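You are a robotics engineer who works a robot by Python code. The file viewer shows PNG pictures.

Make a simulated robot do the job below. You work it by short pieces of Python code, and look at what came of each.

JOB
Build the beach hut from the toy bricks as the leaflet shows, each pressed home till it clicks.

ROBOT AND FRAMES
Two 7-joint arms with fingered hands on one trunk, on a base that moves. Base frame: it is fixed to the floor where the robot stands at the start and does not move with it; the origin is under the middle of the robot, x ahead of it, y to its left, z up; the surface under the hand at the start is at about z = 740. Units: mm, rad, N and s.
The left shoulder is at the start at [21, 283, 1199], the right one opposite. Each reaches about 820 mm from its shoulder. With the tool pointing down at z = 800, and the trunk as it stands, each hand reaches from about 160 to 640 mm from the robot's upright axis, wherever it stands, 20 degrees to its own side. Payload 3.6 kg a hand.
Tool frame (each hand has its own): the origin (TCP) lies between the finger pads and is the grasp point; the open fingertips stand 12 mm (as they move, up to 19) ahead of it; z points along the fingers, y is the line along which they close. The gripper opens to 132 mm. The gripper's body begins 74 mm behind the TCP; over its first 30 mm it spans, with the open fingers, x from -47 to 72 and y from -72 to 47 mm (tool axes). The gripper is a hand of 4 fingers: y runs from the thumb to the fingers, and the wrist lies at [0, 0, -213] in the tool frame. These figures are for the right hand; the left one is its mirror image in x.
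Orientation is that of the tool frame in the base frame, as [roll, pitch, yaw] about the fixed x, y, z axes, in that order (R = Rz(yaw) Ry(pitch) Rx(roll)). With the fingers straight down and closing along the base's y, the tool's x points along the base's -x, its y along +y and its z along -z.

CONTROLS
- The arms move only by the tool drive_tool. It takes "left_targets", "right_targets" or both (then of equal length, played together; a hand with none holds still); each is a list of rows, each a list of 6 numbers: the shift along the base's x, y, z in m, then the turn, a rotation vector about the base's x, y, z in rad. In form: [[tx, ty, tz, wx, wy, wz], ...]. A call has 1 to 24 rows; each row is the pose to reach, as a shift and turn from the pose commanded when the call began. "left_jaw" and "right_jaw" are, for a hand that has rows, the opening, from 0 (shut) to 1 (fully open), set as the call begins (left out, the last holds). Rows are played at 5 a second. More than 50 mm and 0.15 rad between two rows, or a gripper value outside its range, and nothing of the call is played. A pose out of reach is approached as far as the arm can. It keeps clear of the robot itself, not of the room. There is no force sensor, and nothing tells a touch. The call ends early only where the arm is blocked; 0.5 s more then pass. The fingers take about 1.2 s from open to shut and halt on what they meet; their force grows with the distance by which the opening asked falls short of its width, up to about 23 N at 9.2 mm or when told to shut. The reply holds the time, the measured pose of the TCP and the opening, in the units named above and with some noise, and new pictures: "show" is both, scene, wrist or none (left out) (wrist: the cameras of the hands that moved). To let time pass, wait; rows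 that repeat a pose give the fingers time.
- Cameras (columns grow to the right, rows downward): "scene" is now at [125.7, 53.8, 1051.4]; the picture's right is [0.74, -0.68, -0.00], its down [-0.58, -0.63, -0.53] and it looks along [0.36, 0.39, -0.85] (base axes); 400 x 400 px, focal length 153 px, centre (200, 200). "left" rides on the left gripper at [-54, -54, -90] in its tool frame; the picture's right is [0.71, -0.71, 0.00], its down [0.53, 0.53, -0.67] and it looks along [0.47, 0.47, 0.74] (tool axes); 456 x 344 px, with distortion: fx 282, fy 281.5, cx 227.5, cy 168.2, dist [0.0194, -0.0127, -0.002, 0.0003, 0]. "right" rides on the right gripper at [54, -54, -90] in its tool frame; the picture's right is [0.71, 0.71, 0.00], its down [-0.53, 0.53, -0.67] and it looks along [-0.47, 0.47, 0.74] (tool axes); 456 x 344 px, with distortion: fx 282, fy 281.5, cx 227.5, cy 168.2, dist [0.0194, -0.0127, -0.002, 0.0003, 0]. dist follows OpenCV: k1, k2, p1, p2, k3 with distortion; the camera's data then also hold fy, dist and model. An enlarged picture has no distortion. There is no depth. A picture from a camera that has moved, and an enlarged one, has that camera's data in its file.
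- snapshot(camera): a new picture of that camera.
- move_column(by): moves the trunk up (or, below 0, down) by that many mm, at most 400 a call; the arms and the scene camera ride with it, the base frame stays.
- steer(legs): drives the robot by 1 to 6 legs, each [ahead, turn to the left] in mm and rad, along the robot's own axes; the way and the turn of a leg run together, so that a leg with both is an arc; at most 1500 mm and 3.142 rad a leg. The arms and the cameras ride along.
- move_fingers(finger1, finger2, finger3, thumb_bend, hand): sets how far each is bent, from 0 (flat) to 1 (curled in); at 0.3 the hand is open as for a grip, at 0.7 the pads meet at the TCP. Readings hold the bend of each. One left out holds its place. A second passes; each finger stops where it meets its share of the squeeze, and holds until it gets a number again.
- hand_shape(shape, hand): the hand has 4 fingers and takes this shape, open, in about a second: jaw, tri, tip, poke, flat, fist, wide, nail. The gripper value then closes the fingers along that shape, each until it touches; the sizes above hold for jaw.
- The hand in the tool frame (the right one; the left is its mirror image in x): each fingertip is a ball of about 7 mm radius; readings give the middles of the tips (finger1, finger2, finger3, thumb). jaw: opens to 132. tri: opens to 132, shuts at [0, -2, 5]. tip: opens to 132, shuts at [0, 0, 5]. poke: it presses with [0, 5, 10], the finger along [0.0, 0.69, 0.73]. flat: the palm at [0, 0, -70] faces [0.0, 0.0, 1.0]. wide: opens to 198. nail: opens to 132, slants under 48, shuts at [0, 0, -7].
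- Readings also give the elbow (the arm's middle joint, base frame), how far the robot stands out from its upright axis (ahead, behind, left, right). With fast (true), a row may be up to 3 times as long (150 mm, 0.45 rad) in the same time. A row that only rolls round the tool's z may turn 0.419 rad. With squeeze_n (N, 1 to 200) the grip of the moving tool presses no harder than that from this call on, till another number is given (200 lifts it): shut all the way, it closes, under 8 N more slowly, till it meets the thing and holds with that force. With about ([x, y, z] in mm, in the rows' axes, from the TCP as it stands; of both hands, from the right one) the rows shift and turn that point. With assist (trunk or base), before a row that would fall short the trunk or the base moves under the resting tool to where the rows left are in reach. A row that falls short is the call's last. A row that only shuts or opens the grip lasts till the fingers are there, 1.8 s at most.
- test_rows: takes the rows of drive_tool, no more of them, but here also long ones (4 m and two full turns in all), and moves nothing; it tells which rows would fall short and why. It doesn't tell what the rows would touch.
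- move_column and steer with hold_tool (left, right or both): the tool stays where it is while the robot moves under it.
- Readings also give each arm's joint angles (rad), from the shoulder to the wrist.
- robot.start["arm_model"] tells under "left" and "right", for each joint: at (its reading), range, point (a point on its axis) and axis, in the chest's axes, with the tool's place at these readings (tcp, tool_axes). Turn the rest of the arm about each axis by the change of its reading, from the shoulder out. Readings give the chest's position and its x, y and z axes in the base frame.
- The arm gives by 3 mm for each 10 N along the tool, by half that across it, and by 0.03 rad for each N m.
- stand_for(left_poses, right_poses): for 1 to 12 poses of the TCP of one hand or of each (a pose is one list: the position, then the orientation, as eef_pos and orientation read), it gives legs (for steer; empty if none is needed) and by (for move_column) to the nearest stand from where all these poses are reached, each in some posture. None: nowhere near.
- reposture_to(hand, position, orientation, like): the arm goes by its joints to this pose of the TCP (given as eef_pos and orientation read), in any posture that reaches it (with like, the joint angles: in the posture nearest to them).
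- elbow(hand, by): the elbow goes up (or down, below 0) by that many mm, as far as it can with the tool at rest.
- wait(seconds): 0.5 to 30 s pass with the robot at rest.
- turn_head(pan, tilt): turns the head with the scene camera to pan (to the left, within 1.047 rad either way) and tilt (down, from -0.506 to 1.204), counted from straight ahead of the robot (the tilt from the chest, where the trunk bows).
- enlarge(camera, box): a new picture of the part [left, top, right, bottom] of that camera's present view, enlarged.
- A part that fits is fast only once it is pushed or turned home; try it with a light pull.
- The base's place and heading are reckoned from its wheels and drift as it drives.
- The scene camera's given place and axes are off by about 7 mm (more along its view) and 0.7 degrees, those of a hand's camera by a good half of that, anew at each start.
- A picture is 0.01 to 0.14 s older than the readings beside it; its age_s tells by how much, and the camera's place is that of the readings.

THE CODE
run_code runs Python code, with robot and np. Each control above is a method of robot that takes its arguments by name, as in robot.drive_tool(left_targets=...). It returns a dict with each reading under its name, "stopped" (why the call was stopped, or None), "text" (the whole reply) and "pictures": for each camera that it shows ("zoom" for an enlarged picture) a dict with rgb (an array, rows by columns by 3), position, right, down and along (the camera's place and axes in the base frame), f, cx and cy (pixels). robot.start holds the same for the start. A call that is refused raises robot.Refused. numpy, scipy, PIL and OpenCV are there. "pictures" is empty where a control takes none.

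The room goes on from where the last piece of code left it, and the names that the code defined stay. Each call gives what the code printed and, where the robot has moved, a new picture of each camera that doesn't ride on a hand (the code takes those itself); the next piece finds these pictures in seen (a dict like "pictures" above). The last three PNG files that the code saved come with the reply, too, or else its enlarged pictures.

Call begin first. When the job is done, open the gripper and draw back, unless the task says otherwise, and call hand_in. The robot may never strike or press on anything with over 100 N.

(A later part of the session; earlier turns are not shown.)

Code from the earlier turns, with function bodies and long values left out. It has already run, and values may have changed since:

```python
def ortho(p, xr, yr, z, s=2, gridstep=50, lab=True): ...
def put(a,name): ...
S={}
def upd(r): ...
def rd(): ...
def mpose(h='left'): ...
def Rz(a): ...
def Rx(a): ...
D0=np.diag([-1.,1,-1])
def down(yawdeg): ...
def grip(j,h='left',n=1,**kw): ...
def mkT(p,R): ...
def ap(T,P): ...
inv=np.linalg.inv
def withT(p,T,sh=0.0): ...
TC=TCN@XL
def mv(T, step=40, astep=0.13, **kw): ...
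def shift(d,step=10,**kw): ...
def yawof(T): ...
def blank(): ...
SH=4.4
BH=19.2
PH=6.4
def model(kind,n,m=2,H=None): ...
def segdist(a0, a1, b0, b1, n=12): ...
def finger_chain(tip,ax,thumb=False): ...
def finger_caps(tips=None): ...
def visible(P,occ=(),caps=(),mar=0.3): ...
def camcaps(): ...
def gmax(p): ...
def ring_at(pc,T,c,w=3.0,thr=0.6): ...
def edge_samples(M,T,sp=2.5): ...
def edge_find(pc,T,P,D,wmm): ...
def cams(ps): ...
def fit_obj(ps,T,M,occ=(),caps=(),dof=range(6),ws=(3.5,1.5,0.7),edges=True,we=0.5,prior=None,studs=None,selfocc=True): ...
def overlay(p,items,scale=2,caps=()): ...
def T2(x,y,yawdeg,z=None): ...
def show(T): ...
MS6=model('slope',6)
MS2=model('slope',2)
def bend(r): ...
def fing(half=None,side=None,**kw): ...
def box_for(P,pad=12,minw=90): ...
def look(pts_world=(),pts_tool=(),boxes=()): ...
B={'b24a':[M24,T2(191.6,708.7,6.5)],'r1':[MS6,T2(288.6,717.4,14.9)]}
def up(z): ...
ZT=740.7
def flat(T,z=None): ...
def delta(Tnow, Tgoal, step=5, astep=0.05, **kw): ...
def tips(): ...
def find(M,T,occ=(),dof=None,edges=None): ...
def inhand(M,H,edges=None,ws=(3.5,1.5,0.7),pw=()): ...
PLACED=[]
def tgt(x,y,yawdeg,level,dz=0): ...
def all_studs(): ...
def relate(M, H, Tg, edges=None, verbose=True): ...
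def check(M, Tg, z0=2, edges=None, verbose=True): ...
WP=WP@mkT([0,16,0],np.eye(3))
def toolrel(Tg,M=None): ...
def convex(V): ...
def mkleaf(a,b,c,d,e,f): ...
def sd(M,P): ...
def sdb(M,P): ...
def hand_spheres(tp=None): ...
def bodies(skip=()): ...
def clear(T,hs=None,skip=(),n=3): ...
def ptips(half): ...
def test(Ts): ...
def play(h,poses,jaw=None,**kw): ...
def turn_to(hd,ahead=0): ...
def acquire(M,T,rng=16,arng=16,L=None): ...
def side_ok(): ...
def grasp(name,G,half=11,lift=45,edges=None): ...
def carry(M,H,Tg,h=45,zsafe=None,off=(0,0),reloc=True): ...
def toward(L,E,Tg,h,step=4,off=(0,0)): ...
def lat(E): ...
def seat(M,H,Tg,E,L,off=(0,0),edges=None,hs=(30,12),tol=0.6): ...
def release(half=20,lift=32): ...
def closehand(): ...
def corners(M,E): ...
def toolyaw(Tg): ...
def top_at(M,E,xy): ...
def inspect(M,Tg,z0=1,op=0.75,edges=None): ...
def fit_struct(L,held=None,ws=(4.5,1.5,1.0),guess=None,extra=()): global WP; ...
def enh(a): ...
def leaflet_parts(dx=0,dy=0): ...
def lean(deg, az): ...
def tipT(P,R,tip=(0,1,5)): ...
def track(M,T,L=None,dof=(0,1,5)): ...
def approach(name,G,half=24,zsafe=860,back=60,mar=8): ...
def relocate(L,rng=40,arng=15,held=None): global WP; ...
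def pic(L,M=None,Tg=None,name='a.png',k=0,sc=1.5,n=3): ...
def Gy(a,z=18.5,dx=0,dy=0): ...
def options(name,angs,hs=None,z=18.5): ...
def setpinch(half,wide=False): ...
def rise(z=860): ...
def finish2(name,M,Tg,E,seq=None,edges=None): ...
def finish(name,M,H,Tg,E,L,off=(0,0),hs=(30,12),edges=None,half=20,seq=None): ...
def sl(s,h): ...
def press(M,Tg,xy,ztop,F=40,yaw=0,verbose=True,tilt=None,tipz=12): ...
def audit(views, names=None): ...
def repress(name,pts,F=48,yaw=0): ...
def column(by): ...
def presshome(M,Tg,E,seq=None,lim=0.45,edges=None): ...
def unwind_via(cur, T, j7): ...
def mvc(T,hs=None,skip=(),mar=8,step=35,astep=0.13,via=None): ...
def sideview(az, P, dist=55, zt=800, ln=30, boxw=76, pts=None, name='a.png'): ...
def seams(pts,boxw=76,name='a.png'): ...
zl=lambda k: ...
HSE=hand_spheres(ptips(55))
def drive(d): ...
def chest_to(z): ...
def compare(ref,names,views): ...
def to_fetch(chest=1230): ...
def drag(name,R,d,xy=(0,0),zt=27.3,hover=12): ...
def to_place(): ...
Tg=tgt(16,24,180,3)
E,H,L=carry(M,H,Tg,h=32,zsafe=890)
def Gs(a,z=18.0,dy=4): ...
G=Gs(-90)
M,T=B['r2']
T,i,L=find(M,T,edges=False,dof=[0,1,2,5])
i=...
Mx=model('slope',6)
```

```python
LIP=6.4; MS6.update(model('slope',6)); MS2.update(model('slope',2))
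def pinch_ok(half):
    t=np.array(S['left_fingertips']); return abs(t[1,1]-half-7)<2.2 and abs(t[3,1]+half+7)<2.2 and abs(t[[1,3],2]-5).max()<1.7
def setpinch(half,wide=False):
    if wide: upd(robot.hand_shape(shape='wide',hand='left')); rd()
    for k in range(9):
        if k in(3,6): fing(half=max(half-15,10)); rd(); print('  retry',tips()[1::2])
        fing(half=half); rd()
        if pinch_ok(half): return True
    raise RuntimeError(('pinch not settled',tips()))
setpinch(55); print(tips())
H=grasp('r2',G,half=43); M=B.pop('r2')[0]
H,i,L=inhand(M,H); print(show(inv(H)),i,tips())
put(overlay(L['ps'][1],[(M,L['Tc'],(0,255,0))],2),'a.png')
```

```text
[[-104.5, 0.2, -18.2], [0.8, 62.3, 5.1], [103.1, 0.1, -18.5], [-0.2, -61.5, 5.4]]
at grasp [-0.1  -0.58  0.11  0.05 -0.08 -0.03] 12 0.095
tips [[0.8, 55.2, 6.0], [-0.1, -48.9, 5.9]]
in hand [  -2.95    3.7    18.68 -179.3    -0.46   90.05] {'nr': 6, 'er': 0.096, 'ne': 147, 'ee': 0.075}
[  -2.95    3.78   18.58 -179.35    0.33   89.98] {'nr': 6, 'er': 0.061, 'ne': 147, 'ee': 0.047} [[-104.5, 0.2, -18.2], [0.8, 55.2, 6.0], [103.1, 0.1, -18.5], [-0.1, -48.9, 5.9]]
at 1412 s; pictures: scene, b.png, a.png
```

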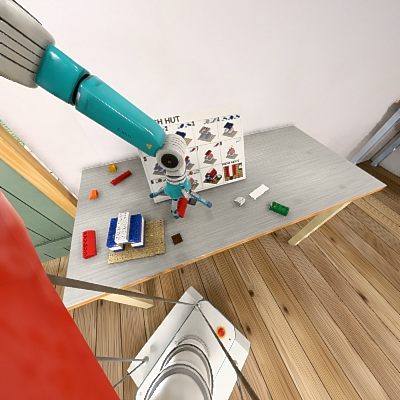

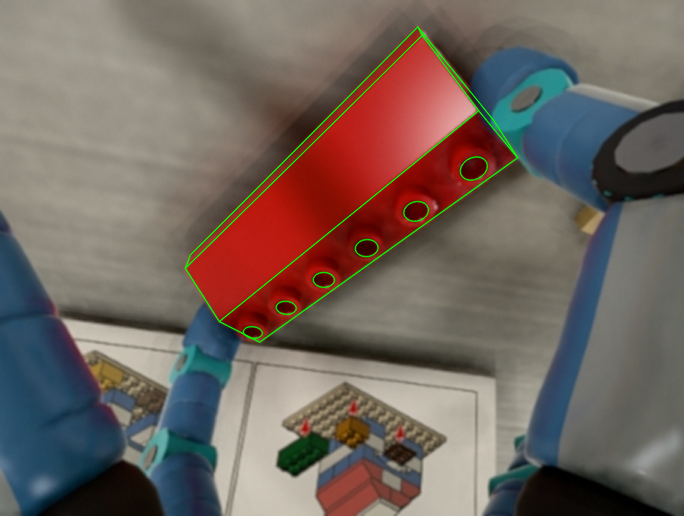

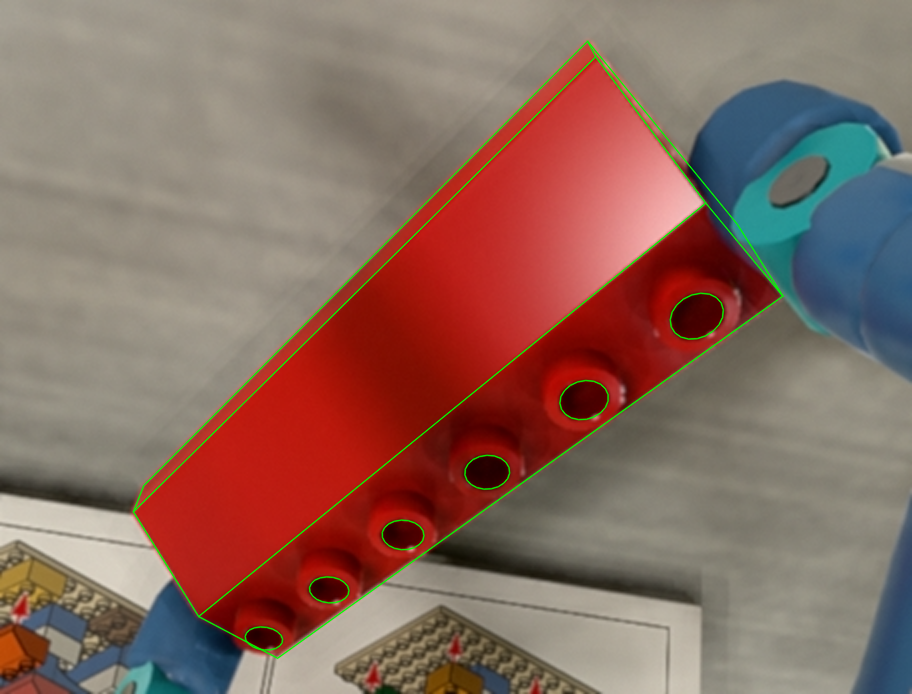

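```python
Tg=tgt(16,-8,0,3)
E,H,L=carry(M,H,Tg,h=38,zsafe=890,off=(0,-3)); print(S['left_joint angles'],clear(WP@up(3)@Tg@inv(H),hand_spheres(ptips(54))))
E,H,L=seat(M,H,Tg,E,L,off=(0,-3),hs=(28,12)); pic(L,M)
```

```text
relocate [(28.9, 0.0, 0.0, 0.0), (24.9, 16.0, 0.0, 0.0), (21.3, -16.0, 0.0, 0.0)]
E [ 2.47 -4.31 38.21 -1.14  0.01 -0.05] hand [  -2.89    3.71   18.61 -179.54   -0.85   89.81] 6 0.133 0.083 | struct 72 0.093
[0.377, 1.243, -1.45, 2.042, -2.51, 0.89, -1.042] [(9.0, 'w26c', 'f2'), (11.2, 'b26b', 'f2'), (16.3, 'arch', 'f4')]
E [-1.5  -2.17 27.5  -0.55 -0.12 -0.04] hand [  -2.92    3.67   18.68 -179.49   -1.07   89.84] 6 0.147 0.086 | struct 71 0.086
E [-0.46 -3.49 12.36  1.2   0.2  -0.18] hand [  -2.89    3.77   18.57 -179.44    0.04   89.98] 6 0.069 0.065 | struct 88 0.081
E [-0.17 -1.4   7.46  0.04 -0.13  0.27] hand [  -2.9     3.77   18.58 -179.39   -0.08   90.  ] 6 0.077 0.058 | struct 88 0.079
E [-1.01 -1.7   8.89 -0.75  2.22  1.5 ] hand [ -1.59   5.33  15.84 178.28  -0.97  88.27] 6 0.304 0.157 | struct 85 0.076
E [-1.22 -1.52  6.34 -2.18  0.18  0.59] hand [ -1.84   5.21  15.84 178.41  -2.92  88.29] 6 0.253 0.15 | struct 85 0.067
E [-0.82 -1.38  5.87 -2.66 -0.29  0.72] hand [ -1.92   4.68  16.49 178.71  -5.39  88.43] 6 0.193 0.146 | struct 85 0.067
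E [ 0.24 -0.37  4.12 -1.63 -1.61 -0.92] hand [  -2.69    3.15   18.02 -179.7    -7.41   89.69] 6 0.127 0.093 | struct 84 0.079
E [ 0.23  0.06  3.47 -0.26 -0.47 -0.16] hand [  -2.75    3.07   18.07 -179.41   -7.66   89.95] 6 0.155 0.086 | struct 69 0.06
at 1426 s; pictures: scene, c.png, a.png
```

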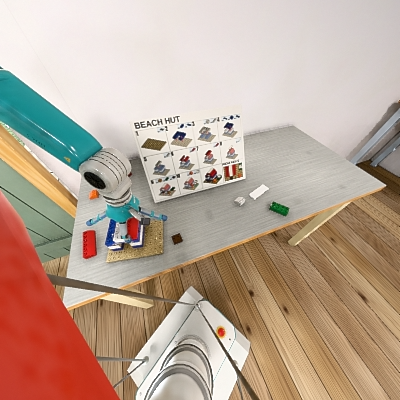

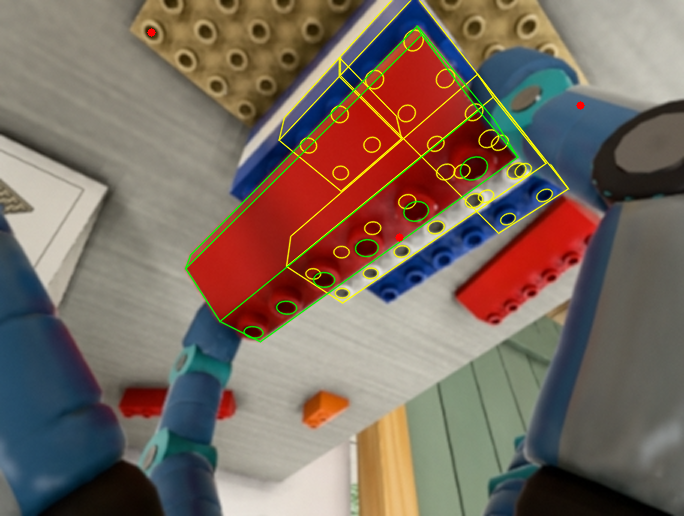

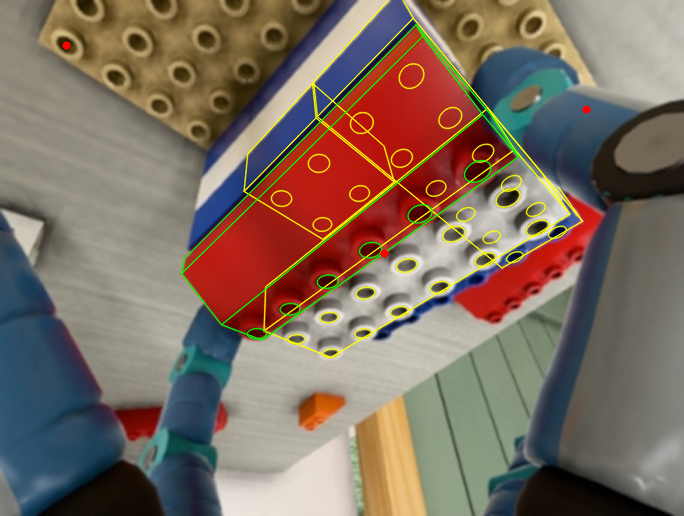

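```python
def fit_slope(ps,T,M,caps=(),occ=(),roll=(0,)):
    best=None
    T1,i=fit_obj(ps,T,M,caps=caps,occ=occ,edges=False,ws=(3.5,1.2),prior=[.003,.003,.003,30,1 if M['n']>2 else 10,1])
    a=np.array([0,8,M['H']+SH])
    for r_ in roll:
        Tr=T1@mkT(a,Rx(np.radians(r_)))@mkT(-a,np.eye(3))
        T2_,i=fit_obj(ps,Tr,M,caps=caps,occ=occ,ws=(1.1,0.7,0.5),we=0.35)
        s=(i['ee'] or 9)+(i['er'] or 9)*0.5-0.0005*i['ne']
        if best is None or s<best[0]: best=(s,T2_,i)
    return best[1],best[2]
def fit_any(ps,T,M,caps=(),occ=(),edges=None,ws=(3.5,1.5,0.7)):
    if M['kind']=='slope': return fit_slope(ps,T,M,caps,occ,roll=(0,-3,3))
    if M['kind']=='tile': return fit_obj(ps,T,M,caps=caps,occ=occ,ws=(1.6,1.0,0.6),prior=[.02,.02,.02,3,3,1])
    return fit_obj(ps,T,M,caps=caps,occ=occ,edges=bool(edges),ws=ws)
def inhand(M,H,edges=None,ws=(3.5,1.5,0.7),pw=()):
    L=look(pts_world=pw,pts_tool=[ap(H,M['V'])])
    Tc,i=fit_any(L['ps'][-1:],inv(TC)@H,M,L['caps'],(),edges,ws); L['Tc']=Tc
    return TC@Tc,i,L
def check(M,Tg,z0=2,edges=None,verbose=True):
    Tw=WP@Tg@up(z0)
    L=look([ap(WP@Tg,M['V']*[1.0,1.0,0]+np.sign(M['V'])*[32,32,0]),ap(Tw,M['V'])])
    Ts,j=fit_struct(L,extra=[(M,Tg@up(z0))])
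    Tc,i=fit_any(L['ps'][2:] if M['kind'] in('slope','tile') else L['ps'][1:],Ts@Tg@up(z0),M,L['caps'],[(m,Ts@t) for n,m,t in PLACED],edges); L['Tc']=Tc
    E=inv(Ts@Tg)@Tc
    if verbose: print('check',show(E),i['nr'],i['er'],i['ee'],'| struct',j['nr'],j['er'])
    return E,L
E,H,L=relate(M,H,Tg)
release(53.5); shift([0,0,5])
mv(WP@Tg@mkT([0,0,55],down(-90)),step=10)
E,L=check(M,Tg,3.5); put(overlay(L['ps'][2],[(M,L['Tc'],(0,255,0))],2),'a.png')
```

```text
E [ 0.29  0.14  3.39 -0.24 -0.52 -0.22] hand [  -2.8     3.09   18.1  -179.34   -7.58   89.98] 6 0.144 0.083 | struct 83 0.083
open [[-0.5, 61.2, 5.3], [0.2, -61.6, 4.8]]
check [ 0.4   0.28  2.83 -0.11 -0.59 -0.14] 6 0.184 0.055 | struct 91 0.084
at 1432 s; pictures: scene, a.png
```

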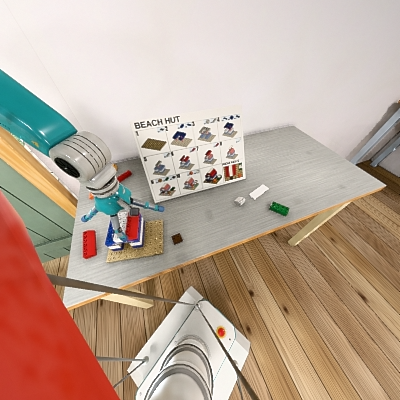

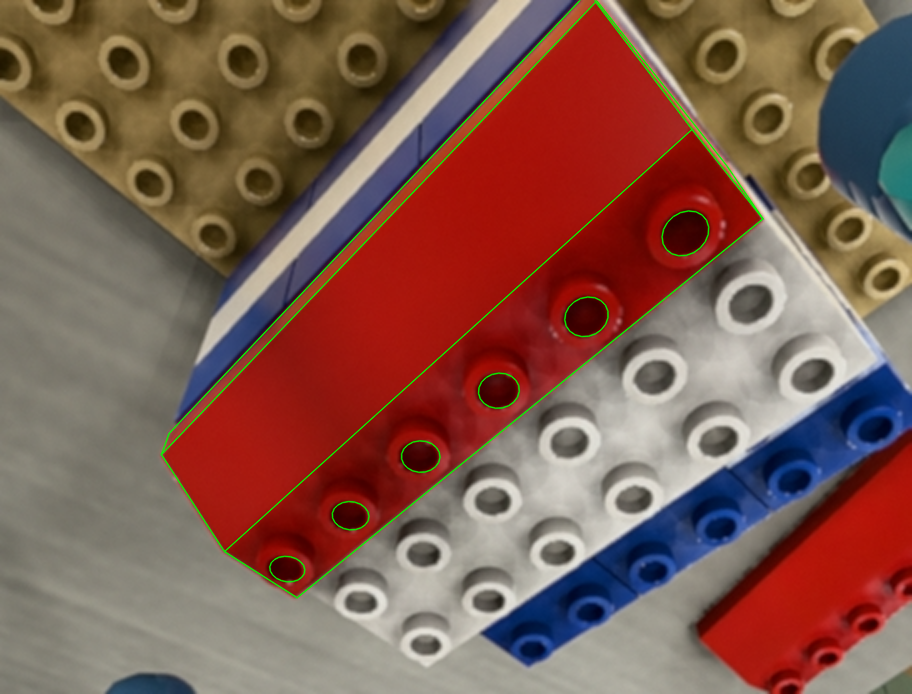

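```python
def fit_slope(ps,T,M,caps=(),occ=(),roll=(0,)):
    T1,i=fit_obj(ps,T,M,caps=caps,occ=occ,edges=False,ws=(3.5,1.2),prior=[.003,.003,.003,30,0.3 if M['n']>2 else 10,0.3])
    A=mkT([0,8,M['H']+SH],np.eye(3)); M2=dict(M); M2['studs']=np.zeros((0,3))
    Ai=inv(A); M2['E']=[(ap(Ai,a),ap(Ai,b),n1,n2) for a,b,n1,n2 in M['E']]; M2['planes']=[(n_,c_-n_@A[:3,3]) for n_,c_ in M['planes']]
    sc_=[(ap(T1,s-[0,0,3]),ap(T1,s-[0,0,2]),5.5) for s in M['studs']]
    best=None
    for r_ in roll:
        T2_,j=fit_obj(ps,T1@A@mkT([0,0,0],Rx(np.radians(r_))),M2,caps=list(caps)+sc_,occ=occ,ws=(1.0,0.6),dof=[3] if M['n']>2 else [3,4])
        s=(j['ee'] or 9)-0.0005*j['ne']
        if best is None or s<best[0]: best=(s,T2_@Ai,j)
    i.update(ne=best[2]['ne'],ee=best[2]['ee'])
    return best[1],i
E,L=check(M,Tg,3.5)
closehand()
press(M,Tg,(19,3),top_at(M,E,(19,3)),F=49,yaw=-90)
press(M,Tg,(-27,3),top_at(M,E,(-27,3)),F=49,yaw=-90)
E,L=inspect(M,Tg,1); put(overlay(L['ps'][2],[(M,L['Tc'],(0,255,0))],2),'a.png')
```

```text
check [ 0.15  0.26  3.43  1.24 -0.31 -0.14] 6 0.007 0.134 | struct 92 0.084
press [[0.2, 1.4, 0.7], [1.7, 0.9, -1.8, 13], [1.5, 0.9, -2.4, 33], [0.7, 0.8, -3.6, 47]]
press [[0.7, -0.4, 0.0], [1.4, -0.0, -2.7, 12], [1.3, -0.1, -3.2, 33], [1.4, -0.1, -3.6, 49]]
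check [ 0.03  0.53 -0.19  0.77 -0.07 -0.09] 6 0.009 0.12 | struct 82 0.083
   corner heights [-0.35 -0.13 -0.25 -0.04]
at 1461 s; pictures: scene, a.png
```

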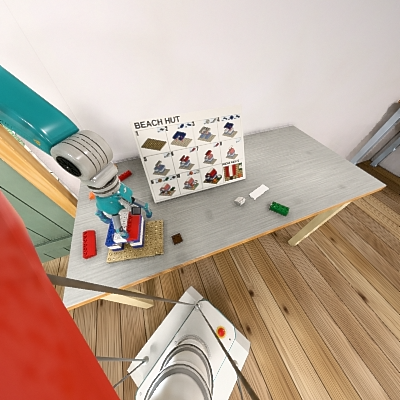

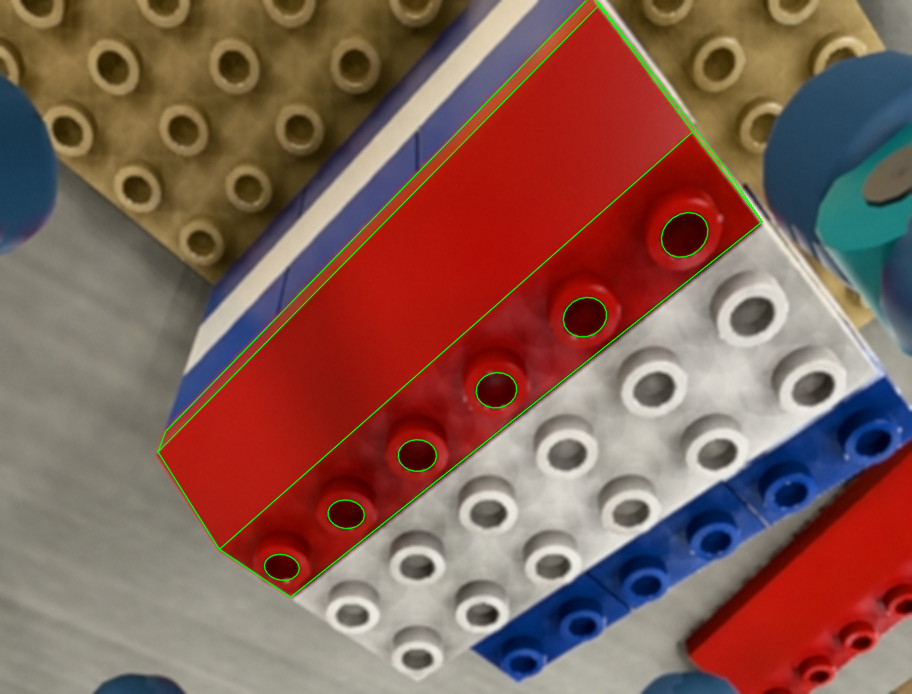

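```python
grip(0.0); rd(); press(M,Tg,(24,2),BH+SH+0.3,F=46,yaw=-90)
PLACED.append(('r2',M,Tg))
shift([0,0,30]); upd(robot.hand_shape(shape='wide',hand='left')); rd()
sideview(-90,[16,-24,zl(3)],pts=[[48,-24,zl(3)],[16,-24,zl(2.6)],[-16,-24,zl(2.6)]],zt=825,dist=60); print(S['left_joint angles'])
```

```text
press [[0.7, 0.2, 1.0], [0.6, 0.8, 0.3, 19], [0.6, 1.8, -1.0, 37], [0.6, 2.0, -1.3, 46]]
[0.567, 0.705, -1.367, 1.494, -2.155, 1.52, -0.492]
at 1481 s; pictures: scene, a.png
```

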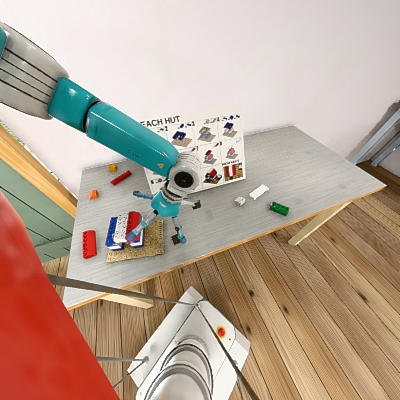

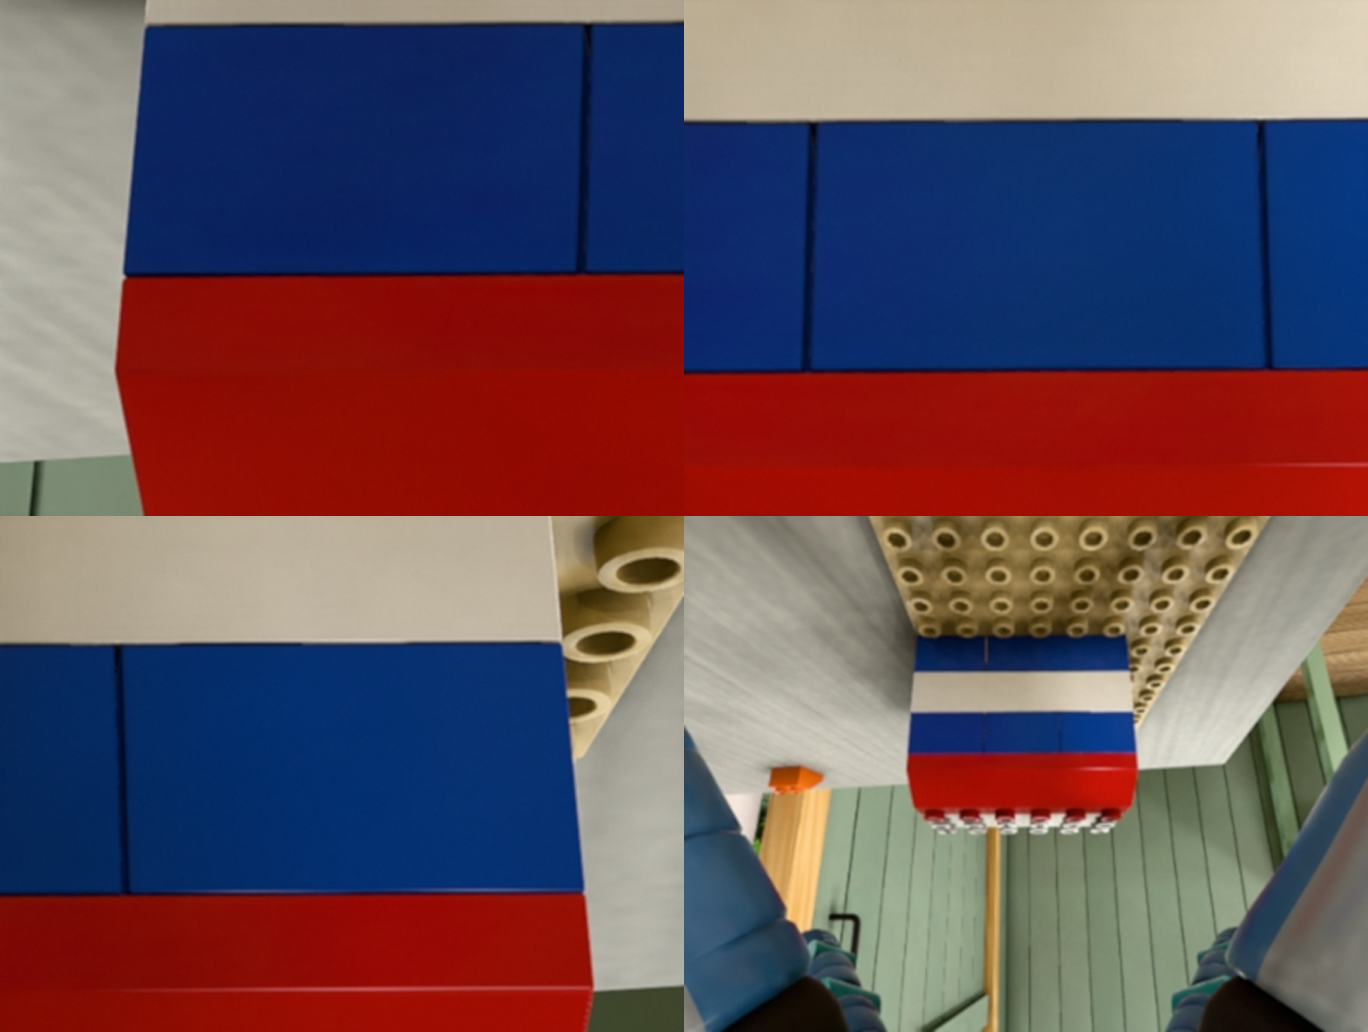

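```python
rise(900); mvc(mkT([300,600,910],down(0))); print(S['left_joint angles'])
M,T=B['r1']; G=Gs(90)
for r3 in(34,40,46):
    tp=ptips(55); tp[2]=[r3,0,5]; print(r3,clear(T@G,hand_spheres(tp),['table'],4))
A=mkT([295,735,860],(T@G)[:3,:3])
setpinch(55)
mvc(A,via=[mkT([300,720,910],A[:3,:3])]); print(S['left_joint angles'])
for k in range(4):
    fing(finger3=bend(40)); rd()
    if abs(S['left_fingertips'][2][0]-40)<2 and abs(S['left_fingertips'][2][2]-5)<2: break
print(tips())
mvc(up(45)@T@G,mar=4)
T,i,L=acquire(M,T); B['r1'][1]=flat(T); Ts,j=fit_struct(L); print(j,show(WP))
print(clear(flat(T)@G,None,['table','r1'],4)); pic(L,M)
```

```text
[0.045, 1.422, -1.058, 2.199, -2.426, 0.942, 0.314]
34 [(7.0, 'r1', 'f4'), (19.0, 'plate', 'f3'), (19.7, 'b22b', 'f3'), (19.7, 'w26a', 'f3')]
40 [(7.0, 'r1', 'f4'), (15.4, 'plate', 'f3'), (17.0, 'b22b', 'f3'), (17.2, 'b26b', 'f3')]
46 [(7.0, 'r1', 'f4'), (12.4, 'plate', 'f3'), (14.8, 'b22b', 'f3'), (14.9, 'b26b', 'f3')]
[-0.562, 1.388, -0.679, 1.974, -2.506, 0.625, 1.85]
[[-104.7, 0.8, -17.9], [0.0, 62.9, 5.0], [40.8, -0.1, 5.2], [0.2, -63.5, 5.2]]
acquire score 5.1/6 shift [-3.  5.] 1 [284.45 721.3  740.18   0.     0.    15.67] {'nr': 12, 'er': 0.029, 'ne': 0, 'ee': None}
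{'nr': 27, 'er': 0.077, 'ne': 0, 'ee': None} [274.45 566.77 751.32  -0.06  -0.14  -0.35]
[(17.3, 'plate', 'f3'), (20.0, 'b22b', 'f3'), (20.3, 'w26a', 'f3'), (20.8, 'b26b', 'f3')]
at 1497 s; pictures: scene, a.png
```

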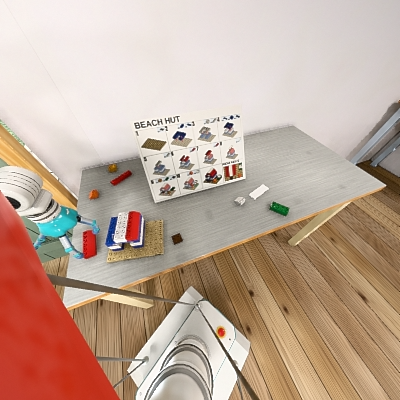

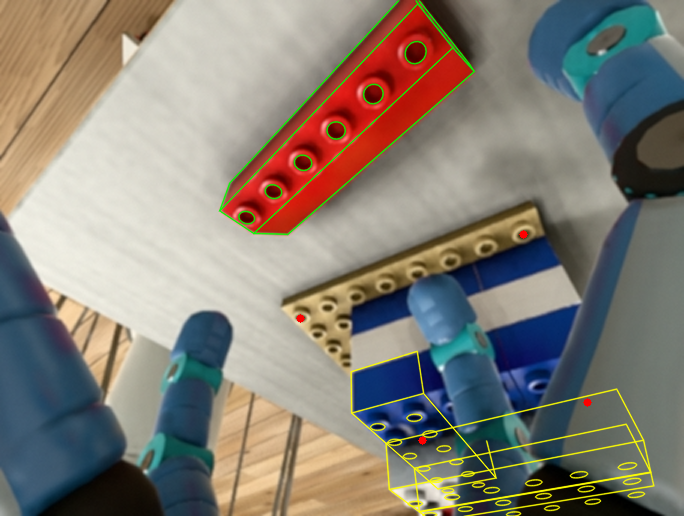

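```python
def find(M,T,occ=(),dof=None,edges=None):
    L=look([ap(T,M['V'])])
    if edges is None: edges=M['kind']=='tile'
    if dof is None: dof=[0,1,2,5] if M['kind']!='tile' and len(M['studs'])>2 else [0,1,5]
    Tc,i=fit_obj(L['ps'],inv(L['Wc'])@flat(T),M,caps=L['caps'],edges=edges,dof=dof,occ=[(m,inv(L['Wc'])@t) for m,t in occ])
    L['Tc']=Tc; return L['Wc']@Tc,i,L
H=grasp('r1',G,half=43); M=B.pop('r1')[0]
mvc(mkT([295,735,885],mpose()[1]),step=15)
for k in range(3):
    fing(finger3=0.0); rd()
    if S['left_fingertips'][2][0]>96: break
print(tips())
H,i,L=inhand(M,H); print(show(inv(H)),i)
Tg=tgt(16,56,180,3)
mvc(mkT([300,660,900],down(0)),step=20)
E,H,L=carry(M,H,Tg,h=38,zsafe=890,off=(0,3)); print(S['left_joint angles'],clear(WP@up(3)@Tg@inv(H),hand_spheres()))
```

```text
at grasp [ 0.9   0.65  0.02 -0.26  0.16 -0.1 ] 12 0.057
tips [[-0.2, 55.9, 5.5], [0.0, -47.7, 3.4]]
in hand [ -0.09   1.93  20.27 179.28  -4.81 -90.61] {'nr': 3, 'er': 0.032, 'ne': 109, 'ee': 0.19}
[[-104.7, 0.8, -17.9], [0.4, 53.7, 4.3], [97.4, 0.2, -10.9], [0.0, -49.7, 5.9]]
[  1.12   3.59  22.04 172.93   0.39 -91.74] {'nr': 3, 'er': 0.336, 'ne': 77, 'ee': 0.233}
relocate [(26.1, 0.0, 0.0, -0.5), (24.5, 16.0, 0.0, -0.5), (20.5, -16.0, 0.0, -0.5)]
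E [-4.17 -4.02 41.8   0.6   8.22 -1.45] hand [   2.11    3.42   18.48 -179.      0.18  -89.87] 6 0.023 0.052 | struct 49 0.064
[0.164, 1.349, -1.41, 2.129, -2.855, 0.894, -0.939] [(6.0, 'w26c', 'f4'), (7.1, 'b26b', 'f2'), (7.5, 'arch', 'f4')]
at 1520 s; pictures: scene, b.png, c.png
```

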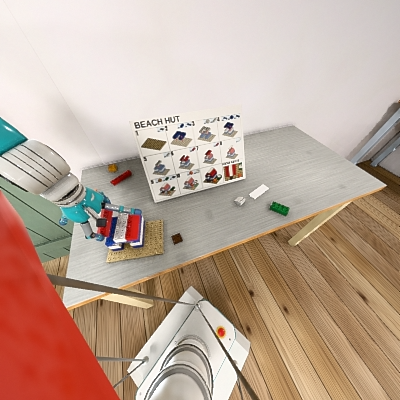

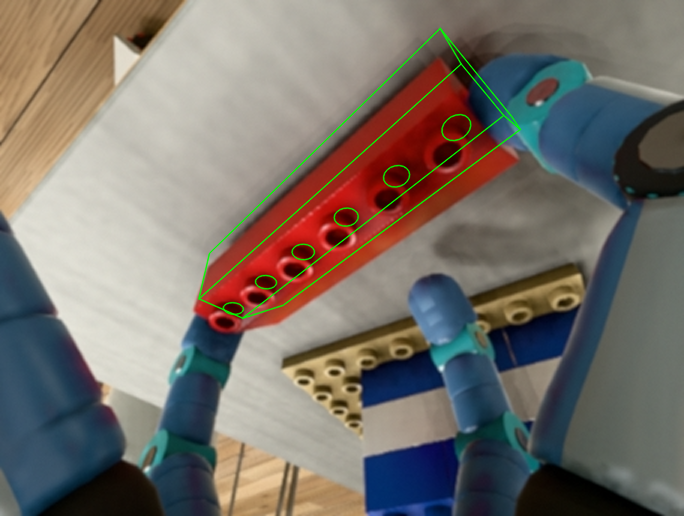

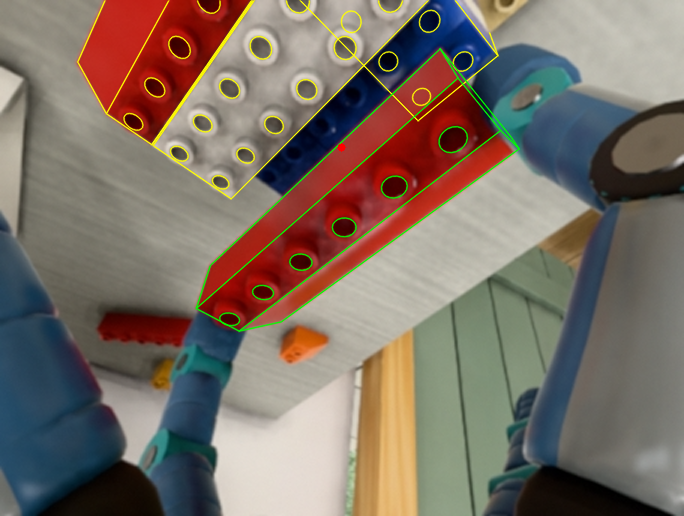

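```python
def inhand(M,H,edges=None,ws=(3.5,1.5,0.7),pw=()):
    L=look(pts_world=pw,pts_tool=[ap(H,M['V'])]); best=None; need=len(M['studs'])
    for dy in(0,3.5,-3.5,7,-7):
        Tc,i=fit_any(L['ps'][-1:],inv(TC)@mkT([0,dy,0],np.eye(3))@H,M,L['caps'],(),edges,ws)
        s=i['nr']-10*(i['er'] or 0)-(5*(i['ee'] or 9) if not need else 0)
        if best is None or s>best[0]: best=(s,Tc,i)
        if need and i['nr']>=need and i['er']<0.08: break
        if not need and (i['ee'] or 9)<0.1: break
    _,Tc,i=best; L['Tc']=Tc
    if need and (i['nr']<min(need,4) or i['er']>0.15): put(overlay(L['ps'][0],[(M,Tc,(0,255,0))],1.5),'a.png'); raise RuntimeError(('bad in-hand fit',i))
    return TC@Tc,i,L
print(test([WP@up(34)@Tg@inv(H),WP@Tg@inv(H)]))
toward(L,E,Tg,34,off=(0,3)); E,H,L=relate(M,H,Tg); print(S['left_joint angles'])
E,H,L=seat(M,H,Tg,E,L,off=(0,3),hs=(27,12)); pic(L,M)
```

```text
every row is in reach
E [-0.85 -3.76 33.82 -0.04  0.06 -0.13] hand [   2.07    3.41   18.47 -179.08    0.14  -89.86] 6 0.012 0.052 | struct 48 0.11
[0.248, 1.363, -1.454, 2.051, -2.594, 0.752, -1.086]
E [ 0.64 -1.83 27.87 -0.24  0.05 -0.1 ] hand [   2.11    3.46   18.5  -178.98    0.12  -89.81] 6 0.019 0.053 | struct 40 0.043
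E [ 0.2  -2.86 12.23 -0.49 -0.04 -0.05] hand [   2.06    3.42   18.44 -179.09    0.32  -89.87] 6 0.014 0.028 | struct 42 0.038
E [ 0.44 -2.14  6.33  0.24 -0.15  0.49] hand [   2.06    3.39   18.45 -179.09    0.05  -89.87] 6 0.014 0.046 | struct 43 0.038
E [-0.8  -0.14  6.82 -0.83  0.4  -0.07] hand [   2.08    3.44   18.47 -179.01    1.16  -89.82] 6 0.015 0.065 | struct 44 0.05
E [-0.21 -0.43  5.48  0.66 -0.19 -0.12] hand [   2.09    3.45   18.5  -178.98    0.37  -89.82] 6 0.016 0.045 | struct 43 0.042
E [-0.17 -0.44  3.83 -1.37  0.29 -0.09] hand [   1.9     3.26   18.39 -179.01    1.98  -89.9 ] 6 0.019 0.048 | struct 43 0.042
at 1529 s; pictures: scene, a.png
```

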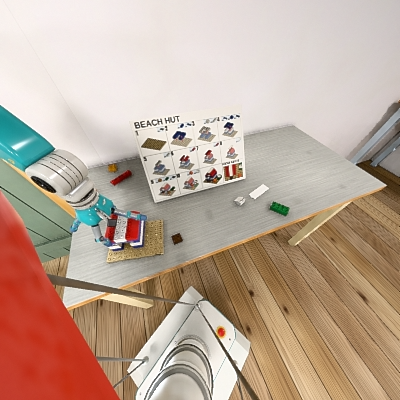

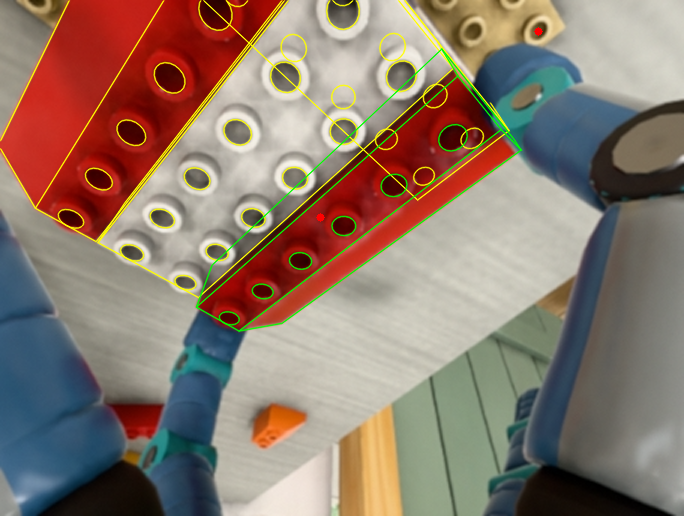

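```python
shift([0,0,-1.2]); E,H,L=relate(M,H,Tg)
release(53.5); shift([0,0,5])
mv(WP@Tg@mkT([0,0,55],Rz(np.pi/2)@D0),step=10)
E,L=check(M,Tg,3.5); print(np.round(ap(E,M['studs'][[0,-1]])-M['studs'][[0,-1]],2))
d=ap(E,M['studs'][[0,-1]])-M['studs'][[0,-1]]
assert abs(d[:,:2]).max()<0.7 and d[:,2].max()<4.2
closehand()
yw=toolyaw(Tg); print(yw)
press(M,Tg,(19,2.5),top_at(M,E,(19,3)),F=49,yaw=yw)
press(M,Tg,(-27,2.5),top_at(M,E,(-27,3)),F=49,yaw=yw)
press(M,Tg,(24,2),BH+SH+0.3,F=46,yaw=yw)
E,L=inspect(M,Tg,0.5); put(overlay(L['ps'][2],[(M,L['Tc'],(0,255,0))],2),'a.png')
print(np.round(ap(E,M['studs'][[0,-1]])-M['studs'][[0,-1]],2))
```

```text
E [-0.16 -0.63  3.62 -1.49  0.28 -0.09] hand [   1.65    3.19   17.87 -179.01    2.11  -89.9 ] 6 0.014 0.05 | struct 43 0.039
open [[-0.2, 61.3, 4.8], [-0.6, -61.4, 4.9]]
check [-0.01 -0.25  3.66 -0.75  0.15 -0.01] 6 0.012 0.048 | struct 35 0.048
[[0.06 0.07 3.66]
 [0.06 0.06 3.45]]
90
press [[-0.9, 0.6, 0.6], [-0.5, 1.1, -1.0, 17], [-0.1, 1.1, -2.1, 35], [0.2, 0.5, -2.8, 48]]
press [[0.3, -0.2, 1.5], [-0.0, 0.6, -0.6, 15], [-0.8, 1.2, -2.9, 29], [-0.5, 1.3, -3.1, 50]]
press [[-0.7, 0.4, 0.8], [-0.6, 1.5, -0.2, 18], [-0.5, 2.0, -1.1, 37], [-0.5, 2.0, -1.3, 47]]
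check [ 0.05 -0.2   0.53 -1.56  0.07 -0.02] 6 0.018 0.039 | struct 31 0.047
   corner heights [0.8  0.36 0.7  0.26]
[[0.09 0.45 0.35]
 [0.09 0.42 0.25]]
at 1574 s; pictures: scene, a.png
```

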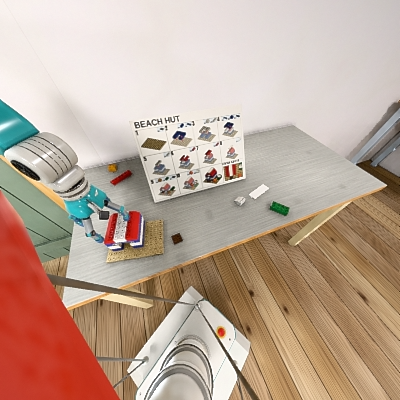

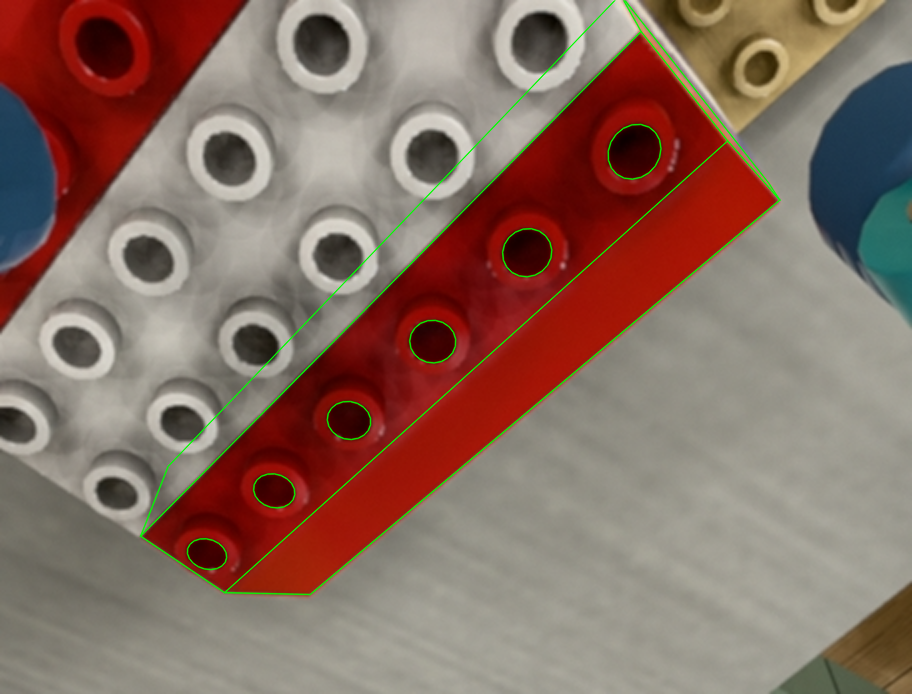

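```python
grip(0.0); rd(); print(tips())
press(M,Tg,(16,-6.5),BH+0.5,F=48,yaw=yw)
press(M,Tg,(-32,-6.5),BH+0.5,F=44,yaw=yw)
E,L=inspect(M,Tg,0.3); put(overlay(L['ps'][2],[(M,L['Tc'],(0,255,0))],2),'a.png')
print(np.round(ap(E,M['studs'][[0,-1]])-M['studs'][[0,-1]],2),show(WP))
```

```text
[[-5.0, -0.7, 6.0], [-0.7, 5.2, 5.9], [5.2, -0.6, 6.4], [-0.2, -6.1, 5.7]]
WEAK structure fit {'nr': 0, 'er': None, 'ne': 0, 'ee': None}
WEAK structure fit {'nr': 1, 'er': 0.0, 'ne': 0, 'ee': None}
WEAK structure fit {'nr': 1, 'er': 0.0, 'ne': 0, 'ee': None}
WEAK structure fit {'nr': 1, 'er': 0.0, 'ne': 0, 'ee': None}
WEAK structure fit {'nr': 1, 'er': 0.0, 'ne': 0, 'ee': None}
WEAK structure fit {'nr': 1, 'er': 0.0, 'ne': 0, 'ee': None}
press [[-1.3, 0.4, 0.5], [-0.4, -2.7, -2.6, 11], [-0.1, 1.3, -11.8, 2], [0.2, -1.1, -19.4, -1], [-1.3, -1.9, -22.8, 9], [-0.1, 0.5, -31.2, 3], [0.4, -1.0, -38.3, 1], [0.6, 4.7, -45.9, -3], [-2.0, -0.7, -51.4, 1]]
WEAK structure fit {'nr': 1, 'er': 0.0, 'ne': 0, 'ee': None}
WEAK structure fit {'nr': 1, 'er': 0.0, 'ne': 0, 'ee': None}
WEAK structure fit {'nr': 1, 'er': 0.0, 'ne': 0, 'ee': None}
WEAK structure fit {'nr': 1, 'er': 0.0, 'ne': 0, 'ee': None}
WEAK structure fit {'nr': 2, 'er': 0.0, 'ne': 0, 'ee': None}
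WEAK structure fit {'nr': 2, 'er': 0.0, 'ne': 0, 'ee': None}
WEAK structure fit {'nr': 1, 'er': 0.0, 'ne': 0, 'ee': None}
WEAK structure fit {'nr': 0, 'er': None, 'ne': 0, 'ee': None}
WEAK structure fit {'nr': 0, 'er': None, 'ne': 0, 'ee': None}
WEAK structure fit {'nr': 0, 'er': None, 'ne': 0, 'ee': None}
press [[0.2, 0.7, 0.3], [0.9, 0.6, -6.0, 1], [0.3, -0.9, -13.1, -1], [-1.8, -0.2, -19.3, 0], [-0.6, 0.5, -25.6, 0], [2.7, -0.6, -32.7, -2], [1.9, -1.0, -39.8, -4], [1.4, 0.4, -45.7, -2], [-0.5, 0.7, -52.3, -2]]
WEAK structure fit {'nr': 0, 'er': None, 'ne': 0, 'ee': None}
check [ 0.   -2.35  1.23 -5.8   0.    0.  ] 0 None 0.099 | struct 0 None
   corner heights [2.04 0.42 2.04 0.42]
[[ 0.   0.   0.3]
 [-0.   0.   0.3]] [274.18 568.14 751.96   0.06  -0.     0.19]
at 1622 s; pictures: scene, a.png
```

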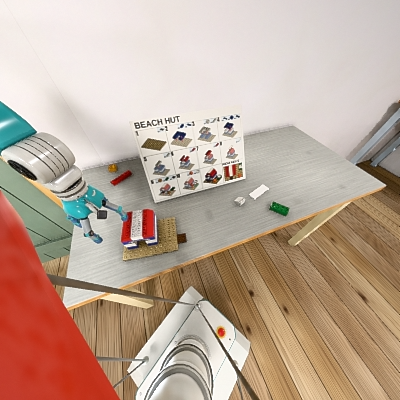

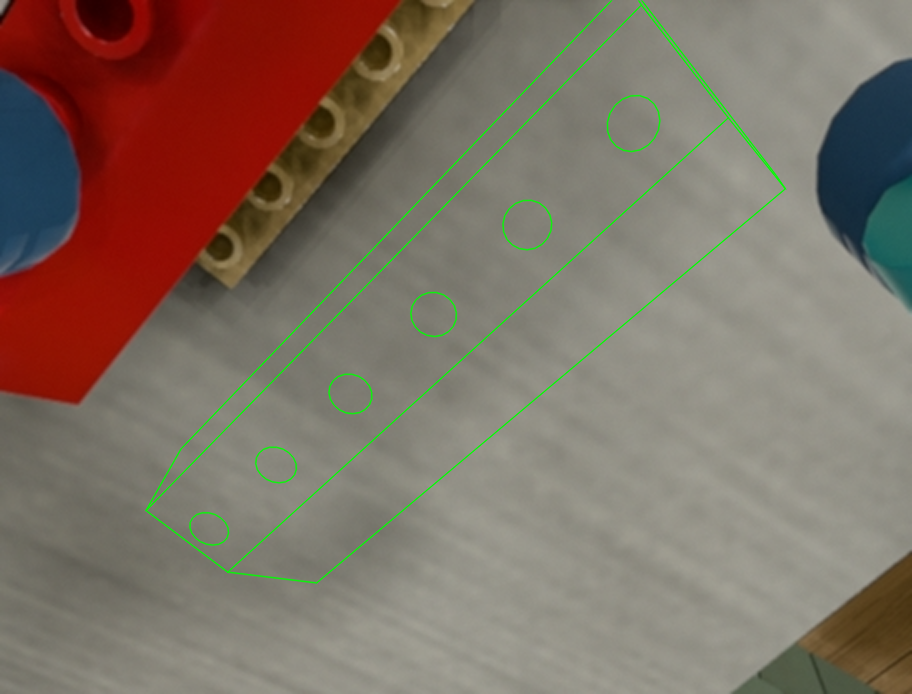

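```python
rise(900); upd(robot.hand_shape(shape='wide',hand='left')); rd()
WP0=WP.copy(); WP=mkT([0,-45,0],np.eye(3))@WP
mvc(mkT([270,490,900],down(-45)))
L=look(); print(relocate(L,rng=30,arng=15)[1],show(WP)); pic(L,sc=2,n=4)
put(ortho(withT(L['ps'][0],L['Wc']),(180,380),(370,600),ZT+PH+SH,3,20),'b.png')
```

```text
relocate [(49.3, 1.0, 13.0, 1.5), (47.7, 1.0, -3.0, 1.5), (38.1, 1.0, 29.0, 1.5)]
{'nr': 41, 'er': 0.113, 'ne': 0, 'ee': None} [275.24 536.5  751.44   0.07   0.     1.68]
at 1626 s; pictures: scene, a.png, b.png
```

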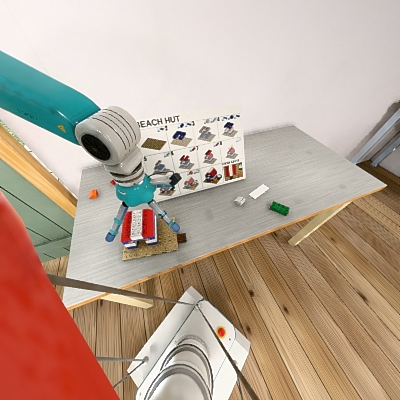

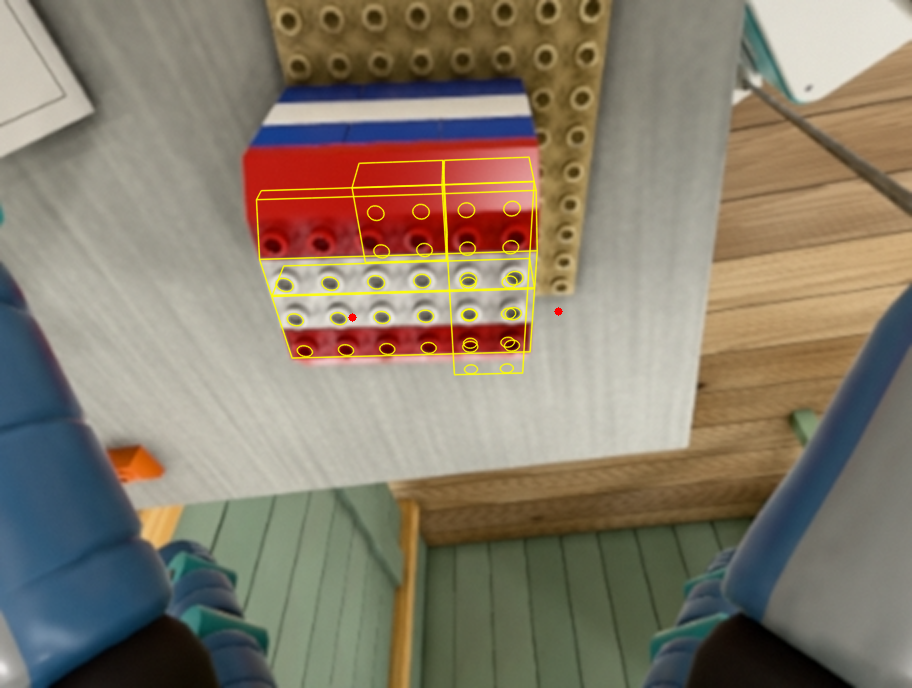

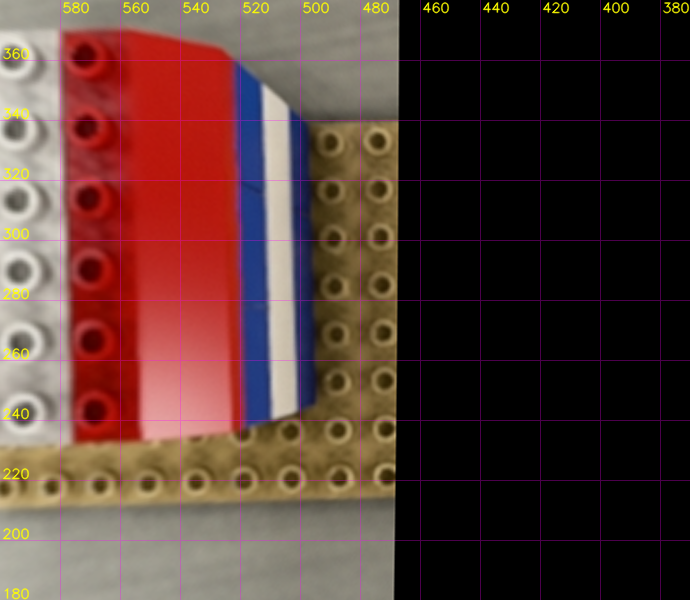

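```python
PLACED.append(('r1',M,Tg))
WP=WP@mkT([0,-16,0],np.eye(3)); L=look(); print(fit_struct(L)[1],show(WP)); pic(L,name='b.png',n=3)
setpinch(56)
Gh=tgt(16,24,0,3)@Gy(-90,17.5)
print(clear(WP@Gh,None,(),4))
mvc(WP@up(30)@Gh,mar=3); L=look(); print(fit_struct(L)[1])
delta(L['Tt'],WP@up(8)@Gh); L=look(); print(fit_struct(L)[1])
delta(L['Tt'],WP@Gh); L=look(); print(fit_struct(L)[1],show(inv(WP@Gh)@L['Tt']))
fing(half=45); rd(); print(tips())
L=look(); print(fit_struct(L,ws=(5.5,1.5,1))[1],show(WP)); rel0=inv(L['Tt'])@WP
shift([0,10,0],step=3); rd()
L=look(); print(fit_struct(L,guess=L['Tt']@rel0)[1],show(WP)); pic(L,n=3)
```

```text
{'nr': 45, 'er': 0.099, 'ne': 0, 'ee': None} [275.7  520.31 751.34  -0.04   0.04   1.67]
[(7.4, 'w26c', 'f4'), (11.9, 'arch', 'f4'), (12.6, 'b26b', 'f2'), (14.1, 'r1', 'f4')]
{'nr': 30, 'er': 0.062, 'ne': 0, 'ee': None}
{'nr': 29, 'er': 0.061, 'ne': 0, 'ee': None}
{'nr': 32, 'er': 0.067, 'ne': 0, 'ee': None} [ 0.94 -0.97  0.31 -0.14  0.32  0.23]
[[-104.8, 0.3, -16.7], [0.1, 52.7, 5.4], [103.5, -0.6, -18.2], [0.2, -52.5, 6.6]]
{'nr': 29, 'er': 0.067, 'ne': 0, 'ee': None} [274.3  520.13 751.17   0.07   0.04   1.7 ]
{'nr': 30, 'er': 0.069, 'ne': 0, 'ee': None} [276.73 529.89 751.11   0.02   0.07   1.92]
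at 1639 s; pictures: scene, b.png, a.png
```

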